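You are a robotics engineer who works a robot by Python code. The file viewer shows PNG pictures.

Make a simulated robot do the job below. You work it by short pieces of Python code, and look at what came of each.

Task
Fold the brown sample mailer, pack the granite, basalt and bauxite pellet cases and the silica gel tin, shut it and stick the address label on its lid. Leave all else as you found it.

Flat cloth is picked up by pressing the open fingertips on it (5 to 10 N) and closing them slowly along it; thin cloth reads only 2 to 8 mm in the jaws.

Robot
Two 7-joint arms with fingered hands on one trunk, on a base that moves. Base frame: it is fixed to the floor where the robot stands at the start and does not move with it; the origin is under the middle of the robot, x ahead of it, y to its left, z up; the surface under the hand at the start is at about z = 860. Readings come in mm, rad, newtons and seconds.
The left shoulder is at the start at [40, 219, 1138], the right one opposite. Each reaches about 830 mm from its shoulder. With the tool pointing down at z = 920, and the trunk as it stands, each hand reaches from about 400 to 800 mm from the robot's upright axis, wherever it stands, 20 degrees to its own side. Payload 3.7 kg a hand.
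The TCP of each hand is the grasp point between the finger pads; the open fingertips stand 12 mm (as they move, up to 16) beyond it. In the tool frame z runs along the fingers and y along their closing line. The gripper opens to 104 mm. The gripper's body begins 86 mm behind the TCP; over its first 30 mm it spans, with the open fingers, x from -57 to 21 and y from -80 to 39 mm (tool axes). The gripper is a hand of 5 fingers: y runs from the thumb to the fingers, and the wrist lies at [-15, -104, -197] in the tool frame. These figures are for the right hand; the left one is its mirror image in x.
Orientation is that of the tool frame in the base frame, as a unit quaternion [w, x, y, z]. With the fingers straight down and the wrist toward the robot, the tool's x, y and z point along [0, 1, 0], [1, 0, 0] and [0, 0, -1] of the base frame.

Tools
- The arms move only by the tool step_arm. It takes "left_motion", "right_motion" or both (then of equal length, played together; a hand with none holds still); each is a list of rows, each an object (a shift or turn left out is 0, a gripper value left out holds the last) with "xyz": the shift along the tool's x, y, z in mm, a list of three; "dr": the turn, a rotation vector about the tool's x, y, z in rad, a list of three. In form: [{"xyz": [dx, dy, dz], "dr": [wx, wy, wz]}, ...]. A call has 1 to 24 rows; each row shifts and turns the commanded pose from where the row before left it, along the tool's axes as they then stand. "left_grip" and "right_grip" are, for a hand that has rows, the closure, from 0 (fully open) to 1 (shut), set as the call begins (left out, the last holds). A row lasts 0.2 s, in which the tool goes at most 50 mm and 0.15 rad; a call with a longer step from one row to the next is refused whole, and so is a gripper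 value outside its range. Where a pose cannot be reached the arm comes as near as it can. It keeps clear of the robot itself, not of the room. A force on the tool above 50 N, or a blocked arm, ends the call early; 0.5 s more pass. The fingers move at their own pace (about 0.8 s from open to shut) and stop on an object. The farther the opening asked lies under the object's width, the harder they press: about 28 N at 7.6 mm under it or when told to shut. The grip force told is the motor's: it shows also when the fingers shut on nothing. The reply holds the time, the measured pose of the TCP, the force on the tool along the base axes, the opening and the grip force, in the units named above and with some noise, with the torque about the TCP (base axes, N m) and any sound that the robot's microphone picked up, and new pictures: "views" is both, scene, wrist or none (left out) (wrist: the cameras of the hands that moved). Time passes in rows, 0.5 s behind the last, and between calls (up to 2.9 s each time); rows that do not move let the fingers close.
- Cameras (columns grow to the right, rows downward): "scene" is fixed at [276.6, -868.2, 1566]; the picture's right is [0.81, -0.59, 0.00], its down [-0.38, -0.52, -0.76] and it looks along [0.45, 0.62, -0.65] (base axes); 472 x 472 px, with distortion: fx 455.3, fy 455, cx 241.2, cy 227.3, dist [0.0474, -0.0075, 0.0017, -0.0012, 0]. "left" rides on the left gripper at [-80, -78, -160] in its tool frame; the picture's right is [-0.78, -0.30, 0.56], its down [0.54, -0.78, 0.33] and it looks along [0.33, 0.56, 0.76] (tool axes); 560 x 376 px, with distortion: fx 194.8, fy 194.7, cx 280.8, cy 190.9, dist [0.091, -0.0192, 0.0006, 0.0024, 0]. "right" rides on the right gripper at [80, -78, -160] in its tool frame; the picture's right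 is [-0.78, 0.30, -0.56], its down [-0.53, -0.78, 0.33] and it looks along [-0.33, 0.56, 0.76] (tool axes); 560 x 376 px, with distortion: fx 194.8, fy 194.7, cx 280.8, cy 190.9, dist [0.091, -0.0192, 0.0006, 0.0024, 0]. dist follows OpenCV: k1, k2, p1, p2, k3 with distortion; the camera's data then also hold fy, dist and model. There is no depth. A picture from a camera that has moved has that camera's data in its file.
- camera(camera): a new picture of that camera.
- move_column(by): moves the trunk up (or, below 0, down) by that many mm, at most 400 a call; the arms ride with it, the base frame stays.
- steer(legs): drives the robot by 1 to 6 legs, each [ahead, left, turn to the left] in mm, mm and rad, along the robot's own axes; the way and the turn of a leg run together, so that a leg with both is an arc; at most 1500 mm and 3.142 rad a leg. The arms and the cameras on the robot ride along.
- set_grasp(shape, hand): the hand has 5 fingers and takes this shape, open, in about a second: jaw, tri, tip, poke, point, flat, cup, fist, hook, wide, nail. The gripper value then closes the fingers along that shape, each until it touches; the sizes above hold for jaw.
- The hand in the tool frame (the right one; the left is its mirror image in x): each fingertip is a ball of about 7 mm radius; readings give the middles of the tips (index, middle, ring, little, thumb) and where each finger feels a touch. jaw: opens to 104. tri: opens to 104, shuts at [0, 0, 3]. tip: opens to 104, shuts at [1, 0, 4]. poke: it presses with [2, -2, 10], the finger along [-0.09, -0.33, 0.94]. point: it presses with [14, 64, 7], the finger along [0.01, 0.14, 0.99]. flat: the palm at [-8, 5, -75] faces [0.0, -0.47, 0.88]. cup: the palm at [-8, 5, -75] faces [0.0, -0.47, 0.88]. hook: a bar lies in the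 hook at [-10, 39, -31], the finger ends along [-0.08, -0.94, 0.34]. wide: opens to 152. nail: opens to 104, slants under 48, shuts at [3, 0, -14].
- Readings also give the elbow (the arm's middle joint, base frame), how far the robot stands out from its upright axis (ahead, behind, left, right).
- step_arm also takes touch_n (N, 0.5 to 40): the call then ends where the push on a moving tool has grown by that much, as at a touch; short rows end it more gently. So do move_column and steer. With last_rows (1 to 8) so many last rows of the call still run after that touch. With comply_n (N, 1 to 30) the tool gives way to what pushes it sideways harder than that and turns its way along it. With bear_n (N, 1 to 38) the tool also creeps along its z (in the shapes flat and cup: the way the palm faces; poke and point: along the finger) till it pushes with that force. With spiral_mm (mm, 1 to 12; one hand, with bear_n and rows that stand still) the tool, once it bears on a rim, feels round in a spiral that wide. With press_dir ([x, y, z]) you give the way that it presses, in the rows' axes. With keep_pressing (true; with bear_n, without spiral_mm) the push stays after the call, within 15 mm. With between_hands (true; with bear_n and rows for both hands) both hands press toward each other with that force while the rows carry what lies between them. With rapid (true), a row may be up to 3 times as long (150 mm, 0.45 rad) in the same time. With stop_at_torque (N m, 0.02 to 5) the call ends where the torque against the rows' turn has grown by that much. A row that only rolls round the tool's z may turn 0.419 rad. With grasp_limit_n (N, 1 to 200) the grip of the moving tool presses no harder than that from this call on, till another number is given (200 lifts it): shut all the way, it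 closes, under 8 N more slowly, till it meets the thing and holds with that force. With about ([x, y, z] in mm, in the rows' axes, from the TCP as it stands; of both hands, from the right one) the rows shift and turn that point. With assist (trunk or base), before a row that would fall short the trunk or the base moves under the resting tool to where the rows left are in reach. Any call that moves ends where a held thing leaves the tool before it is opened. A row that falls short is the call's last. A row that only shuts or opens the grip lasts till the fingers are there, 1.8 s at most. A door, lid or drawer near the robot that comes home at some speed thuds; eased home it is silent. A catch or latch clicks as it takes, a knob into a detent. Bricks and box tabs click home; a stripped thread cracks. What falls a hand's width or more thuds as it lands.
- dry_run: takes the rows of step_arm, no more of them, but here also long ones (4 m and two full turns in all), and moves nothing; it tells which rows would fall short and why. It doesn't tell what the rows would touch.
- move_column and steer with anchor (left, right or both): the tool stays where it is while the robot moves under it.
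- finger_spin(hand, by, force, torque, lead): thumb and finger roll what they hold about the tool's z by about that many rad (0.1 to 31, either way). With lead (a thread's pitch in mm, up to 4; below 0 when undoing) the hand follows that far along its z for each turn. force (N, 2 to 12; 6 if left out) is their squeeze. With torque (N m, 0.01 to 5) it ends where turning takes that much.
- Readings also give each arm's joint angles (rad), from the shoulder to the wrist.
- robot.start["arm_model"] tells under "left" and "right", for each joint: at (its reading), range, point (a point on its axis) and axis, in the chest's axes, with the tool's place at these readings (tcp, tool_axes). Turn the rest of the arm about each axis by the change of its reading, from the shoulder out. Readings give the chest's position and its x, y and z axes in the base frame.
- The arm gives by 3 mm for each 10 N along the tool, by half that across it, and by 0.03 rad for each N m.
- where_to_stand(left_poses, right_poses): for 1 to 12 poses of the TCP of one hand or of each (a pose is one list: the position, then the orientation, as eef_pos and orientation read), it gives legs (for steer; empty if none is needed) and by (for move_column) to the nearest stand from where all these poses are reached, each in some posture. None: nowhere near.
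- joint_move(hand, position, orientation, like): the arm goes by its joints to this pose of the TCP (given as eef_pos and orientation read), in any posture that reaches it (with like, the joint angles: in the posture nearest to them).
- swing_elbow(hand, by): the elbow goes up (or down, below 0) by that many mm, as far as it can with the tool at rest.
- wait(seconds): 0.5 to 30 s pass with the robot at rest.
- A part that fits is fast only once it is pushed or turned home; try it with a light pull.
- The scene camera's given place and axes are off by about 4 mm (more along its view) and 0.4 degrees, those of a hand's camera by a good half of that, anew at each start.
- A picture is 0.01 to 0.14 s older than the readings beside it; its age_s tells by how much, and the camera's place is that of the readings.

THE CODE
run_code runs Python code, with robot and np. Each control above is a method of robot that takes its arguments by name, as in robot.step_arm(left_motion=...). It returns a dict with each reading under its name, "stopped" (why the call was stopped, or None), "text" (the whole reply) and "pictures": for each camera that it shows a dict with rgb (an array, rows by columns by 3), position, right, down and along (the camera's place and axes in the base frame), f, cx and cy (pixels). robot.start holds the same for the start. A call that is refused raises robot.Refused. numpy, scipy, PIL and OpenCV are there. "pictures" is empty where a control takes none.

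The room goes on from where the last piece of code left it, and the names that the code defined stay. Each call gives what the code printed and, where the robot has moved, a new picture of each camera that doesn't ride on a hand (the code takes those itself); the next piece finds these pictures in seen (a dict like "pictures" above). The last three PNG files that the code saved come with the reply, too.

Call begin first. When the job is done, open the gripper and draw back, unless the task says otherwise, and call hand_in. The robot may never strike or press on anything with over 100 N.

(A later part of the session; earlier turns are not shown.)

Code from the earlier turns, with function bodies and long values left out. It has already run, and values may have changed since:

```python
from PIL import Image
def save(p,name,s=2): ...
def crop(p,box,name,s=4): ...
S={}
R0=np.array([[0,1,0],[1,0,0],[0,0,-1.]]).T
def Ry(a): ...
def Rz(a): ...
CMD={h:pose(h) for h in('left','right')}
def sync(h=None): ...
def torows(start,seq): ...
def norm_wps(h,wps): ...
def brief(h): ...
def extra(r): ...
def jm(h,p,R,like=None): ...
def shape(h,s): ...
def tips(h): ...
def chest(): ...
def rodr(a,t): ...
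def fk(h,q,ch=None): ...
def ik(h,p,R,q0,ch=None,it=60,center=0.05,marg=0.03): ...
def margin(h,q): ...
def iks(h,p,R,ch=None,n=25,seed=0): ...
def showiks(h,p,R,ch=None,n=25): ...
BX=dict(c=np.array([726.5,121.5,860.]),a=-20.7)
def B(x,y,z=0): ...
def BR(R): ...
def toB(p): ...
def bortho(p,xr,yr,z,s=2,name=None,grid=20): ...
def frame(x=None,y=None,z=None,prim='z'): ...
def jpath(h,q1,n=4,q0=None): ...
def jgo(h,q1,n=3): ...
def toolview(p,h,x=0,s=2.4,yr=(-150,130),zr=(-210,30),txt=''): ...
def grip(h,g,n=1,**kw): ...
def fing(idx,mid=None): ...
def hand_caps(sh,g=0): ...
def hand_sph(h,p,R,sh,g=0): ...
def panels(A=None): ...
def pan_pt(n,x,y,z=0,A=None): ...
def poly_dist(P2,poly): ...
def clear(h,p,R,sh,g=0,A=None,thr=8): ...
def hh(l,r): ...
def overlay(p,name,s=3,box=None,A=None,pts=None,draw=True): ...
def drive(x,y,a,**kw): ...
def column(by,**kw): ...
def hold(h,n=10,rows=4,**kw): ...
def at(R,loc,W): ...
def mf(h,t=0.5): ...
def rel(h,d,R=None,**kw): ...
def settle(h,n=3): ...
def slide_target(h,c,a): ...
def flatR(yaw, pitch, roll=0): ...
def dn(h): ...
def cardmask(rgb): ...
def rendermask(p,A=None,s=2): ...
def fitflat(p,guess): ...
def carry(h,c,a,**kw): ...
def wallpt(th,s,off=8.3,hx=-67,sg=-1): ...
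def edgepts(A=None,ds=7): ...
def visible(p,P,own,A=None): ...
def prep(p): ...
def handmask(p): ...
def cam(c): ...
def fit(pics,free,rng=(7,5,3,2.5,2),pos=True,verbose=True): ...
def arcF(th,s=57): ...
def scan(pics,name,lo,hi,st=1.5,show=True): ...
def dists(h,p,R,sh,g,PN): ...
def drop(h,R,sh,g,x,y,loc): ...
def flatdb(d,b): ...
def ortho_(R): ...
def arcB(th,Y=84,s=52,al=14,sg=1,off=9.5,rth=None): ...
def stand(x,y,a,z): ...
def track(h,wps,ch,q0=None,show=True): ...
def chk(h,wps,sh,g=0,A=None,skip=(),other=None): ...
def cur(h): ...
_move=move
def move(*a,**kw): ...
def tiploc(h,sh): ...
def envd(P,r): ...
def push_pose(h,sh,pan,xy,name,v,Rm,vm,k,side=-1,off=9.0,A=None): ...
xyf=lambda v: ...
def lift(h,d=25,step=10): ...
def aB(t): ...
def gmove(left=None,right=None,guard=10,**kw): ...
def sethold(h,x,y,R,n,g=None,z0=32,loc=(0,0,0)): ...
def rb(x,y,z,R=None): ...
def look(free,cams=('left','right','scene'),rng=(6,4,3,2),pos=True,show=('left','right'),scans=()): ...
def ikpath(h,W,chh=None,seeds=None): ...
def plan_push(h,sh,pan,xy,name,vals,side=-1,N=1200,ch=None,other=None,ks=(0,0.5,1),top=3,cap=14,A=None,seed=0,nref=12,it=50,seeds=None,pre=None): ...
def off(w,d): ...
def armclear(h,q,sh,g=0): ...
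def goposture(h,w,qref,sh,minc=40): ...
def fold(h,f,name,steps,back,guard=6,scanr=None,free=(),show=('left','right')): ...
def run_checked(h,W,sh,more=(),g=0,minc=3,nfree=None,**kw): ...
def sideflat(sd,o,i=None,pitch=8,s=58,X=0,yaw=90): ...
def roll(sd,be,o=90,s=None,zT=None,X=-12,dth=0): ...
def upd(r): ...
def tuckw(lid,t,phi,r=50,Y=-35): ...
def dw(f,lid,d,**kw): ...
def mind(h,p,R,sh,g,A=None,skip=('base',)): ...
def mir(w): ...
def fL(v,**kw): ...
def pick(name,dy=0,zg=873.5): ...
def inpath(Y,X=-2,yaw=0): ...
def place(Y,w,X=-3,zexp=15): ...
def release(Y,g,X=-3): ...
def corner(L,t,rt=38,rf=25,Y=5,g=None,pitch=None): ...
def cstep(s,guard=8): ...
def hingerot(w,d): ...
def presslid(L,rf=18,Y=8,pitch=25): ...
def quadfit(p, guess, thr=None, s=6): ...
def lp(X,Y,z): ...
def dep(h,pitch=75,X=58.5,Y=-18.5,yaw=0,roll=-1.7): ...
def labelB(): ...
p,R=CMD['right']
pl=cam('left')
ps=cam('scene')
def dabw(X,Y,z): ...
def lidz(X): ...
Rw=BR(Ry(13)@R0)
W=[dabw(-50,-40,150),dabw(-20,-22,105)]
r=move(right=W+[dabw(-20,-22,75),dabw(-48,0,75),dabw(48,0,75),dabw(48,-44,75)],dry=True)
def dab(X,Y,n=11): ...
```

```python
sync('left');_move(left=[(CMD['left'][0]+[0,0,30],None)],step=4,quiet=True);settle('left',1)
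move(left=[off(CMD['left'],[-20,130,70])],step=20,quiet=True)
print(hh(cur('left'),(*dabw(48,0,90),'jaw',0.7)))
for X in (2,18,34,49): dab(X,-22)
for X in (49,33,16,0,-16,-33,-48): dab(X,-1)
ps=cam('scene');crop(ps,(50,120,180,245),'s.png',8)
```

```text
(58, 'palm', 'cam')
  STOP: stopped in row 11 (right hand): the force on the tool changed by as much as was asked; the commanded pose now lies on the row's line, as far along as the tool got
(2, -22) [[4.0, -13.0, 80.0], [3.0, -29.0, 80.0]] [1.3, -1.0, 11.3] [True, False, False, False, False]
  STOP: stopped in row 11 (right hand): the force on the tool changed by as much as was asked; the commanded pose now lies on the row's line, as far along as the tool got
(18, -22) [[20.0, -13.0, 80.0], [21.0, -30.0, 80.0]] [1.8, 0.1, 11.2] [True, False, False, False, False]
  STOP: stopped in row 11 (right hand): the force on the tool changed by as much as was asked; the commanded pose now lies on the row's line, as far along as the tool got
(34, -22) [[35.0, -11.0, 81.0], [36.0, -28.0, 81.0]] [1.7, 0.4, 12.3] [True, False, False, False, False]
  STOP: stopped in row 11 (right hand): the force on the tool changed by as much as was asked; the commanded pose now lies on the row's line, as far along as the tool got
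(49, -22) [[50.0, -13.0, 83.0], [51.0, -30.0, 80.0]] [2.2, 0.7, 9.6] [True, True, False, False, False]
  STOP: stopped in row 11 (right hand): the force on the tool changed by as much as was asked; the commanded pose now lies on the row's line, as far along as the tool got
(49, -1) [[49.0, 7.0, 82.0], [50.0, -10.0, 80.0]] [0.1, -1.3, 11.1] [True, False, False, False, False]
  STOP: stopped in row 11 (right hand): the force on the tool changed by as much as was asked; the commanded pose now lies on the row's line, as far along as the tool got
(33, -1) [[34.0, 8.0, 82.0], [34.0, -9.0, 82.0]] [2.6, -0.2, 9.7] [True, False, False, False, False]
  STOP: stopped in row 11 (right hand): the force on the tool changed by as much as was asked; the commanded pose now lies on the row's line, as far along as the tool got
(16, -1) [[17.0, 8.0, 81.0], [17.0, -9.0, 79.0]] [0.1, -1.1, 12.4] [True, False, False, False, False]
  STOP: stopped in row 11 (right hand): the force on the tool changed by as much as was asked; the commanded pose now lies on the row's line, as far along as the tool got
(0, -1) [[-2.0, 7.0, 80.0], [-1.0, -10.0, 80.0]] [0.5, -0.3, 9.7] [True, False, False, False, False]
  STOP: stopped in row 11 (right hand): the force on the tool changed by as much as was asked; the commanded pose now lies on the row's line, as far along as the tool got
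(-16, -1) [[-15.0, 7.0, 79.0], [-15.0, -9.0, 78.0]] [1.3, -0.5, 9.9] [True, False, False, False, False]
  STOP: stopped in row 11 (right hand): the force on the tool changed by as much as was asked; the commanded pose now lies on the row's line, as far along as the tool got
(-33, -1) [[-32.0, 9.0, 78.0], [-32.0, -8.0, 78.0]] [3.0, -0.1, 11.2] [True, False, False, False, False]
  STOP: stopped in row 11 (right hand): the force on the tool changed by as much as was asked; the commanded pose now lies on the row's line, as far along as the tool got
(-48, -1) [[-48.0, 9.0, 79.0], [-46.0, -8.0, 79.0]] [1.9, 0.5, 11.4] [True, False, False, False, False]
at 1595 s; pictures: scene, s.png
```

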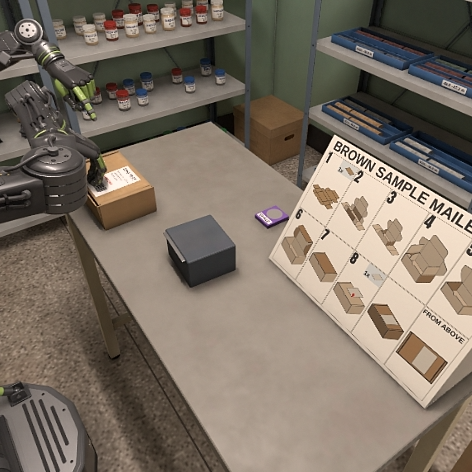

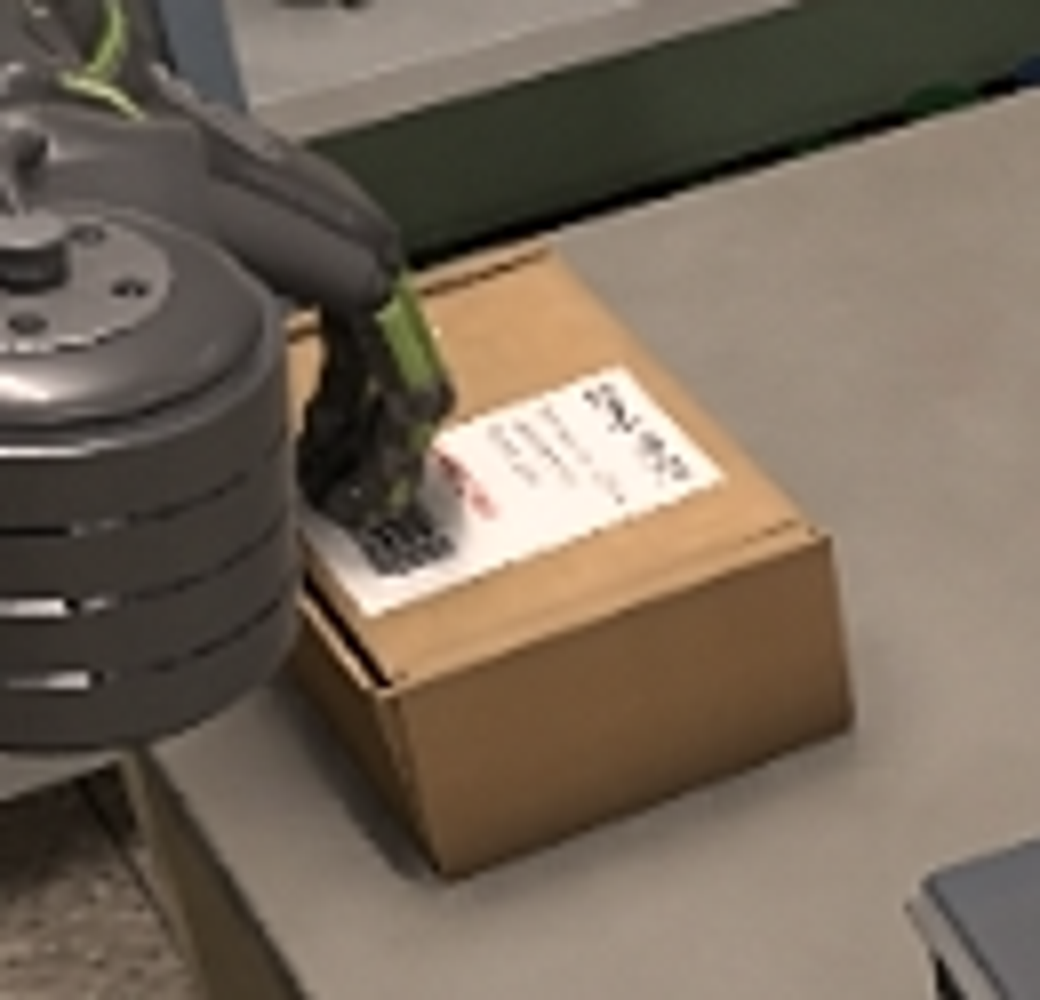

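```python
for X in (-48,-33,-16,0,16,33,49): dab(X,-44)
gmove(right=[off(CMD['right'],[0,0,50])],guard=4,step=10)
move(right=[(B(-50,-140,200),BR(Rz(10)@Ry(-3)@R0))],step=20,quiet=True);settle('right',2)
pics=look(['lid','Bk','F'],show=())
bortho(pics[1],(-90,90),(-125,125),74,4,'b.png');save(pics[1],'r.png',2);save(pics[0],'l.png',2)
```

```text
STOP: stopped in row 11 (right hand): the force on the tool changed by as much as was asked; the commanded pose now lies on the row's line, as far along as the tool got
(-48, -44) [[-48.0, -36.0, 77.0], [-48.0, -52.0, 78.0]] [2.6, -0.1, 10.7] [True, False, False, False, False]
  STOP: stopped in row 11 (right hand): the force on the tool changed by as much as was asked; the commanded pose now lies on the row's line, as far along as the tool got
(-33, -44) [[-31.0, -35.0, 80.0], [-31.0, -50.0, 79.0]] [1.1, 1.1, 12.0] [True, False, False, False, False]
(-16, -44) [[-17.0, -36.0, 79.0], [-16.0, -53.0, 79.0]] [-0.6, -1.4, 10.3] [True, False, False, False, False]
  STOP: stopped in row 11 (right hand): the force on the tool changed by as much as was asked; the commanded pose now lies on the row's line, as far along as the tool got
(0, -44) [[3.0, -37.0, 80.0], [2.0, -55.0, 80.0]] [2.5, -2.2, 10.0] [True, False, False, False, False]
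  STOP: stopped in row 11 (right hand): the force on the tool changed by as much as was asked; the commanded pose now lies on the row's line, as far along as the tool got
(16, -44) [[18.0, -34.0, 81.0], [18.0, -51.0, 82.0]] [1.4, -0.9, 10.5] [True, False, False, False, False]
(33, -44) [[32.0, -36.0, 83.0], [33.0, -53.0, 84.0]] [0.3, -0.8, 11.4] [True, False, False, False, False]
(49, -44) [[50.0, -36.0, 82.0], [50.0, -53.0, 83.0]] [0.9, -1.3, 9.8] [True, False, False, False, False]
fit {'x': '566.5±0.2', 'y': '88.8±0.1', 'a': '-0.4±0.1', 'lid': '89.8±0.3', 'Bk': '92.6±0.2', 'F': '85.8±0.2'} n [435, 397, 231] mad 0.64
at 1650 s; pictures: scene, b.png, r.png, l.png
```

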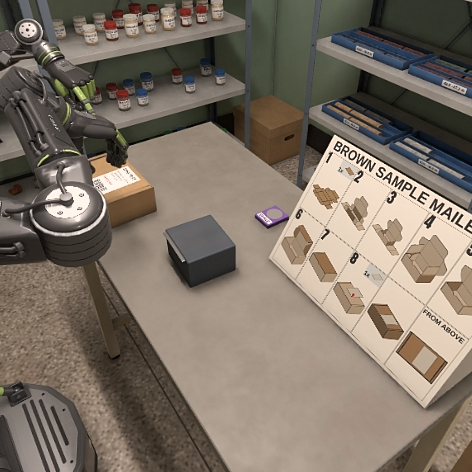

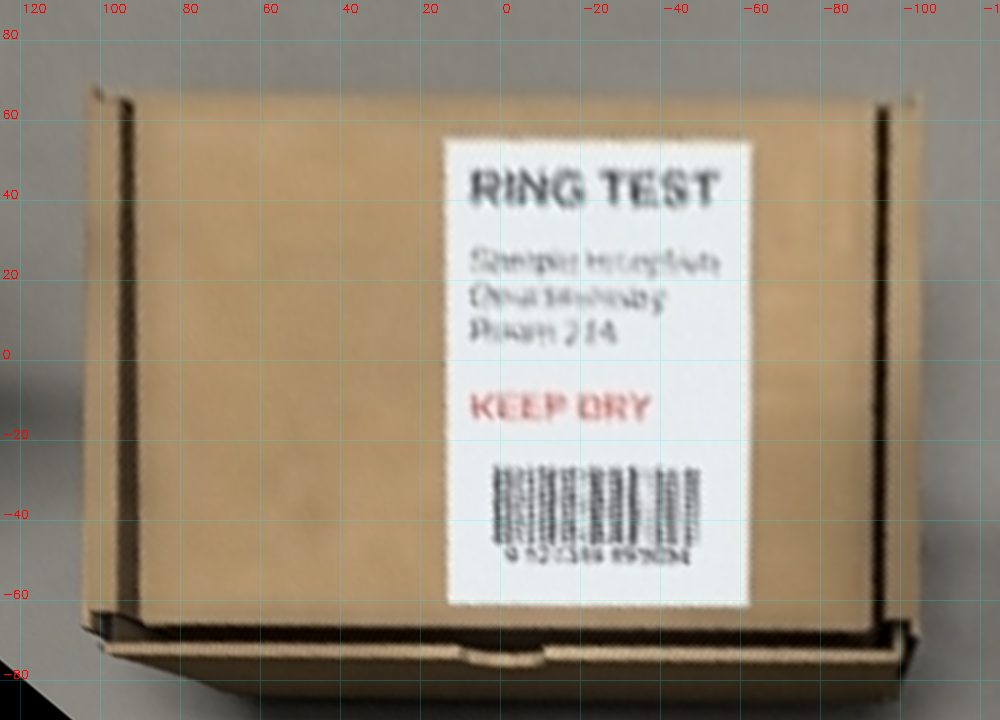

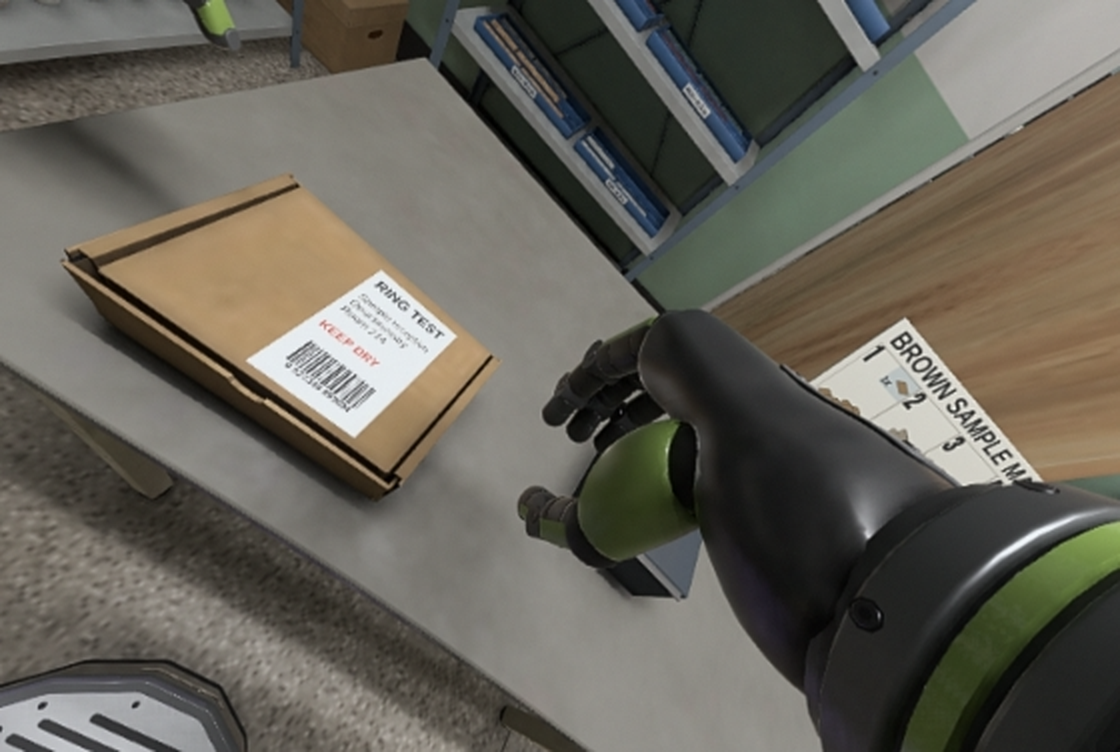

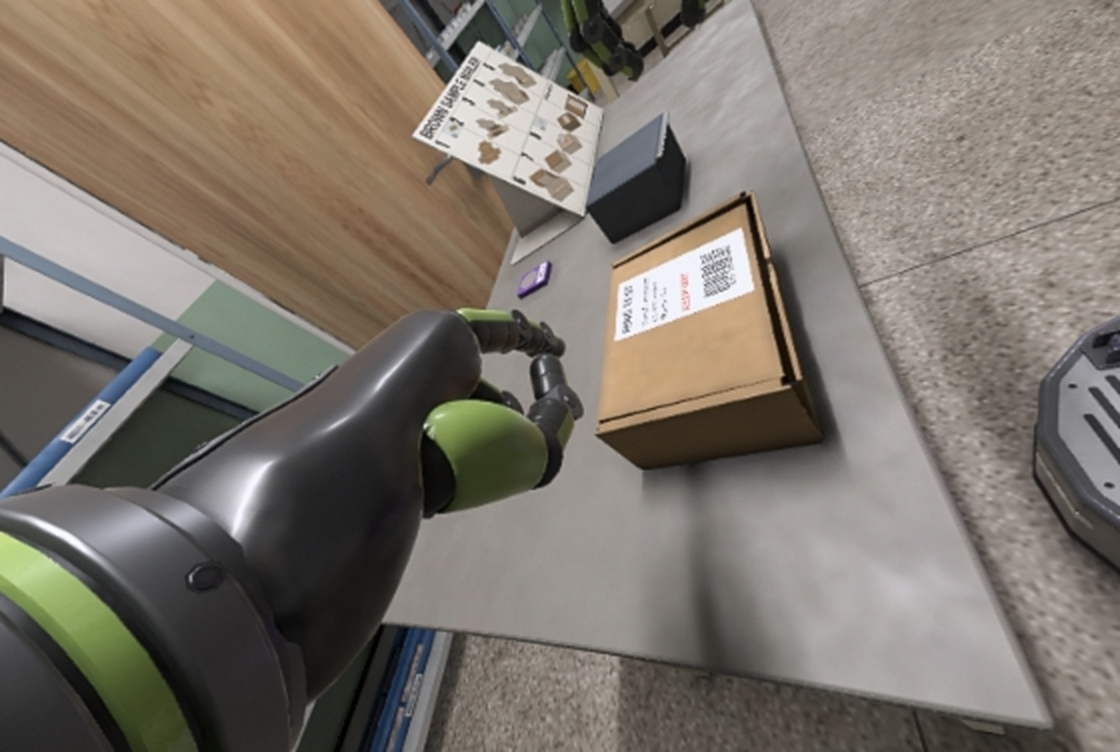

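```python
BX['c'][:2]=[565,87.5];BX['a']=-0.9
W=[dabw(-48,-62,130),dabw(-48,-62,105)]
r=move(right=W+[dabw(-48,-62,75),dabw(49,-62,75)],dry=True);assert 'every row' in r['text'] and chk('right',W,'jaw',0.7,other=cur('left'))>10
move(right=W,step=15,quiet=True);settle('right',2)
for X in (-49,-33,-16,0,16,33,49): dab(X,-61)
gmove(right=[off(CMD['right'],[0,0,50])],guard=4,step=10)
move(right=[(B(-50,-140,200),BR(Rz(10)@Ry(-3)@R0))],step=20,quiet=True);settle('right',2)
pr=cam('right');bortho(pr,(-90,90),(-125,125),74,4,'b.png')
```

```text
every row is in reach
right fingertips at the last pose, as now bent (base frame): [[612.0, 34.0, 937.0], [611.0, 17.0, 938.0], [612.0, 1.0, 941.0], [618.0, -15.0, 952.0], [566.0, 29.0, 949.0]]
right [(50.9, 'iR', 'ring2'), (26.2, 'lid', 'mid2')]
  STOP: stopped in row 11 (right hand): the force on the tool changed by as much as was asked; the commanded pose now lies on the row's line, as far along as the tool got
(-49, -61) [[-49.0, -53.0, 78.0], [-49.0, -70.0, 79.0]] [1.6, -1.0, 10.4] [True, False, False, False, False]
  STOP: stopped in row 11 (right hand): the force on the tool changed by as much as was asked; the commanded pose now lies on the row's line, as far along as the tool got
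(-33, -61) [[-34.0, -53.0, 78.0], [-33.0, -71.0, 77.0]] [-1.0, -1.5, 9.5] [True, False, False, False, False]
  STOP: stopped in row 11 (right hand): the force on the tool changed by as much as was asked; the commanded pose now lies on the row's line, as far along as the tool got
(-16, -61) [[-16.0, -51.0, 80.0], [-15.0, -69.0, 80.0]] [0.9, 0.9, 11.9] [True, False, False, False, False]
(0, -61) [[-2.0, -50.0, 80.0], [-1.0, -68.0, 79.0]] [-0.8, -2.6, 11.2] [True, False, False, False, False]
  STOP: stopped in row 11 (right hand): the force on the tool changed by as much as was asked; the commanded pose now lies on the row's line, as far along as the tool got
(16, -61) [[17.0, -52.0, 80.0], [18.0, -69.0, 80.0]] [0.3, 0.0, 10.1] [True, False, False, False, False]
  STOP: stopped in row 11 (right hand): the force on the tool changed by as much as was asked; the commanded pose now lies on the row's line, as far along as the tool got
(33, -61) [[36.0, -52.0, 80.0], [36.0, -69.0, 80.0]] [0.9, -0.7, 10.8] [True, False, False, False, False]
  STOP: stopped in row 11 (right hand): the force on the tool changed by as much as was asked; the commanded pose now lies on the row's line, as far along as the tool got
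(49, -61) [[49.0, -53.0, 82.0], [50.0, -71.0, 80.0]] [0.8, 0.3, 10.3] [True, False, False, False, False]
at 1706 s; pictures: scene, b.png
```

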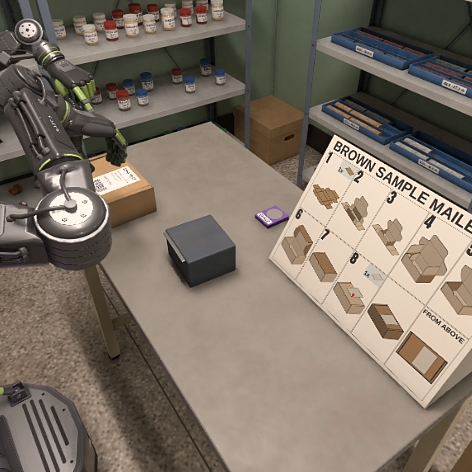

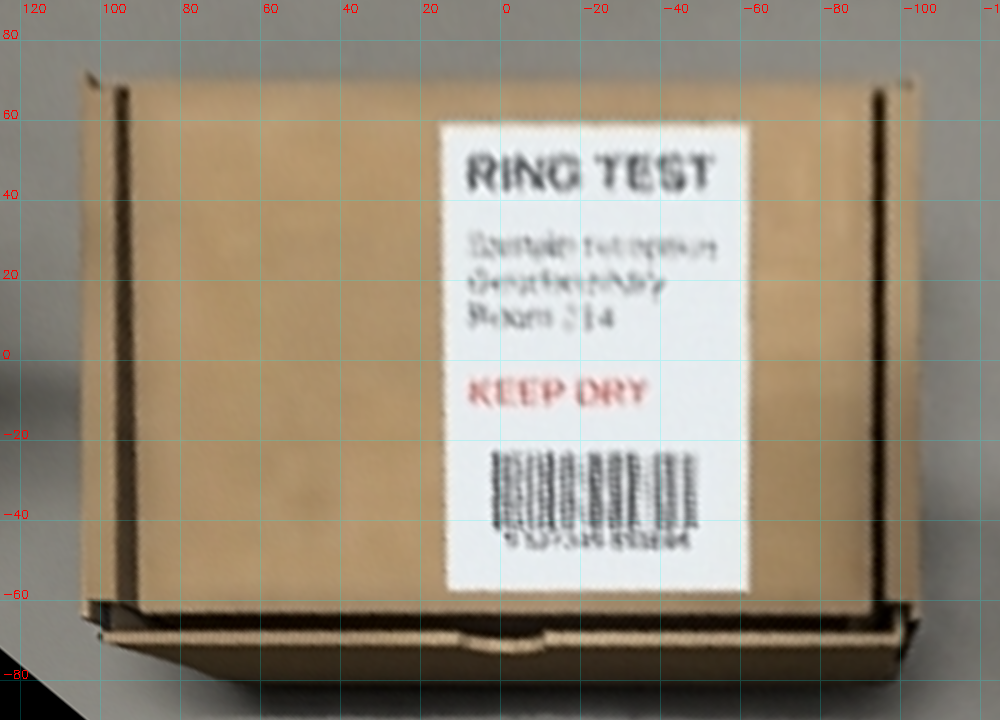

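```python
shape('left','jaw');grip('right',0,3)
Wr=[rb(430,-300,1110,Rz(25)@R0)];Wl=[rb(430,330,1110,Rz(-35)@R0)]
r=move(left=Wl,right=Wr,dry=True);assert 'every row' in r['text']
assert chk('right',Wr,'jaw',0)>20 and chk('left',Wl,'jaw',0)>20
move(left=Wl,right=Wr,step=25,quiet=True,lg=0,rg=0)
drive(-80,-25,0)
upd(robot.wait(seconds=15))
ps=cam('scene');crop(ps,(40,110,320,310),'s.png',4)
p0=robot.start['pictures']['scene'] if 'scene' in robot.start.get('pictures',{}) else None
if p0 is not None:
    im=np.hstack([p0['rgb'],ps['rgb']]);Image.fromarray(im).resize((1416,708)).save('cmp.png')
print(S['left_finger_gap'],S['right_finger_gap'],S['stops so far'])
```

```text
['stops so far: 1, the hardest at 52 N'] [[-6.2, 57.7, 3.5], [10.6, 56.4, 4.5], [27.8, 52.7, 1.8], [42.9, 46.0, -13.7], [-1.8, -56.8, 2.0]]
every row is in reach
left fingertips at the last pose, as now bent (base frame): [[511.0, 266.0, 1108.0], [522.0, 279.0, 1107.0], [532.0, 293.0, 1111.0], [539.0, 306.0, 1130.0], [418.0, 339.0, 1109.0]]
right fingertips at the last pose, as now bent (base frame): [[516.0, -297.0, 1108.0], [524.0, -312.0, 1107.0], [531.0, -327.0, 1111.0], [535.0, -342.0, 1130.0], [412.0, -352.0, 1110.0]]
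right [(122.3, 'oR', 'idx2')]
left [(93.2, 'oL', 'mid2')]
['stops so far: 1, the hardest at 52 N'] None [-81.7, -23.0, 0.006] [-80.2, -23.7, 1209.5]
103.9 95.4 1, the hardest at 52 N
at 1734 s; pictures: scene, s.png, cmp.png
```

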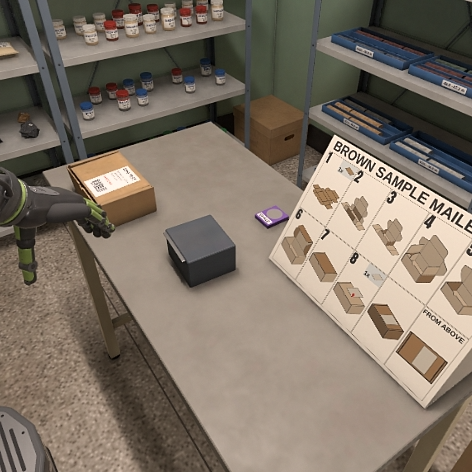

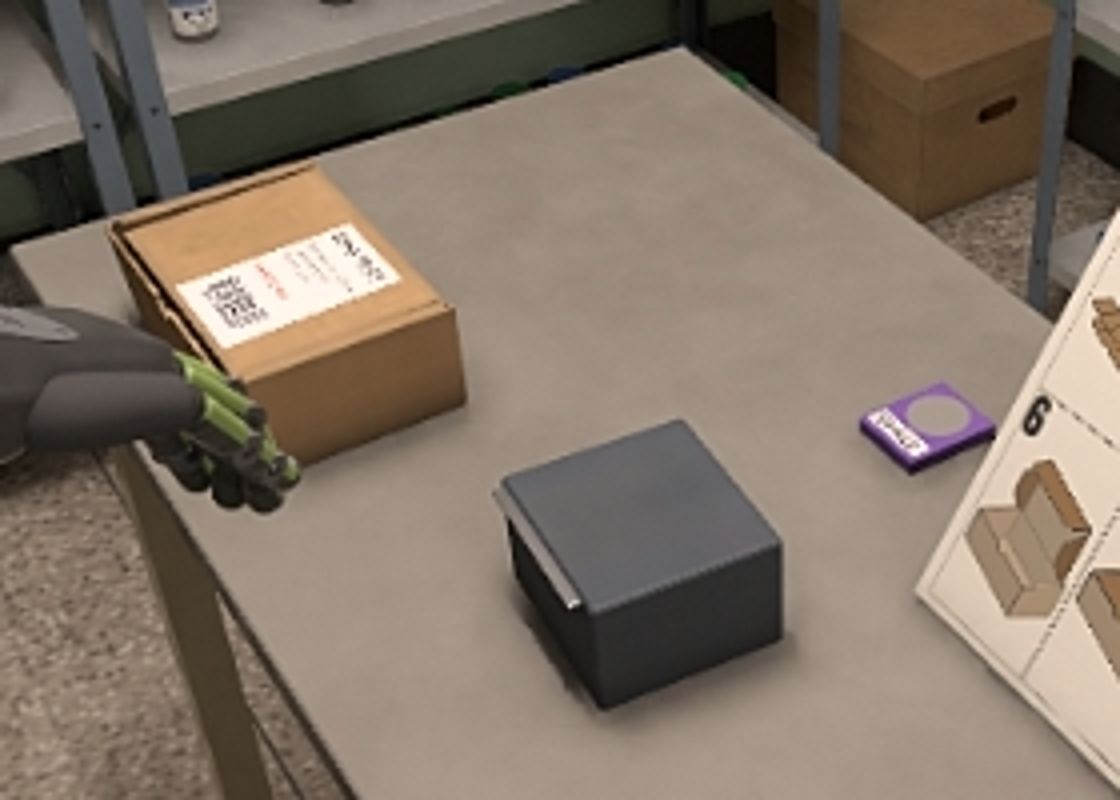

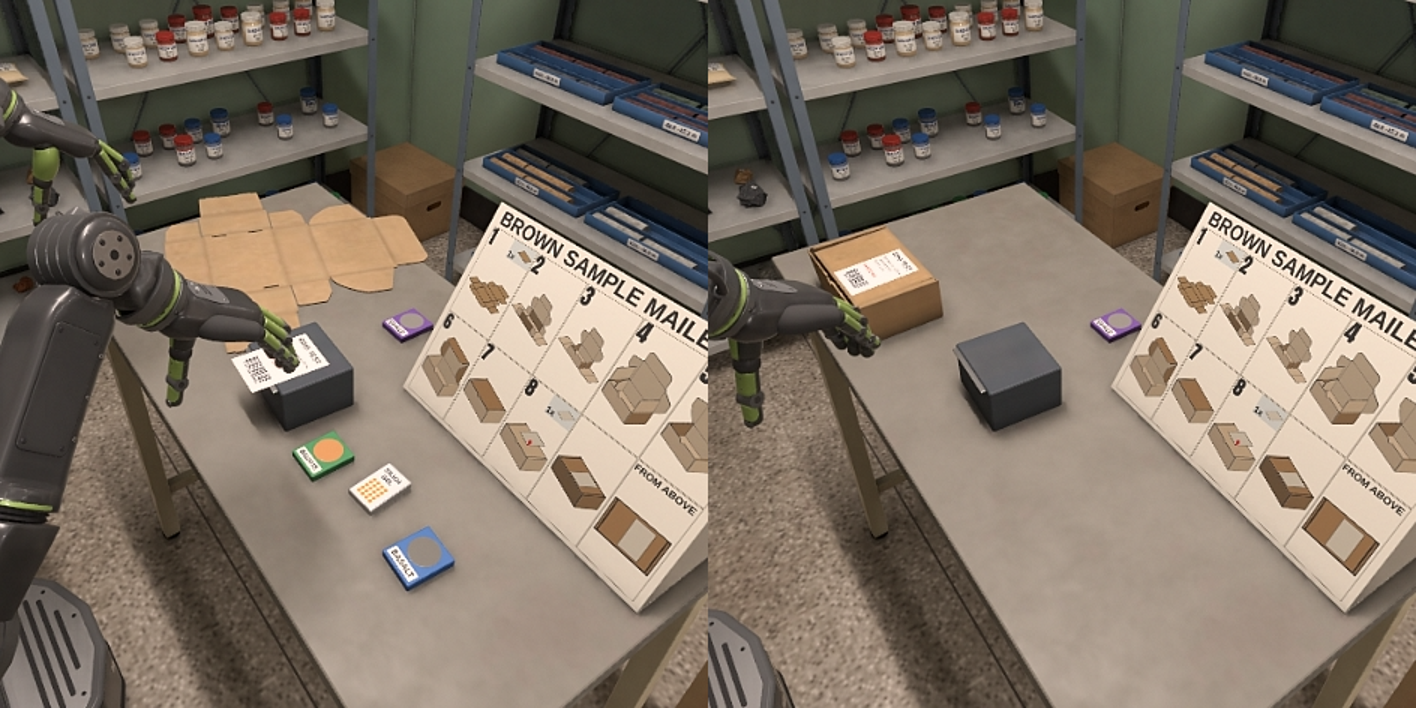

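Request:
hand_in()

```text
Handed in.
```

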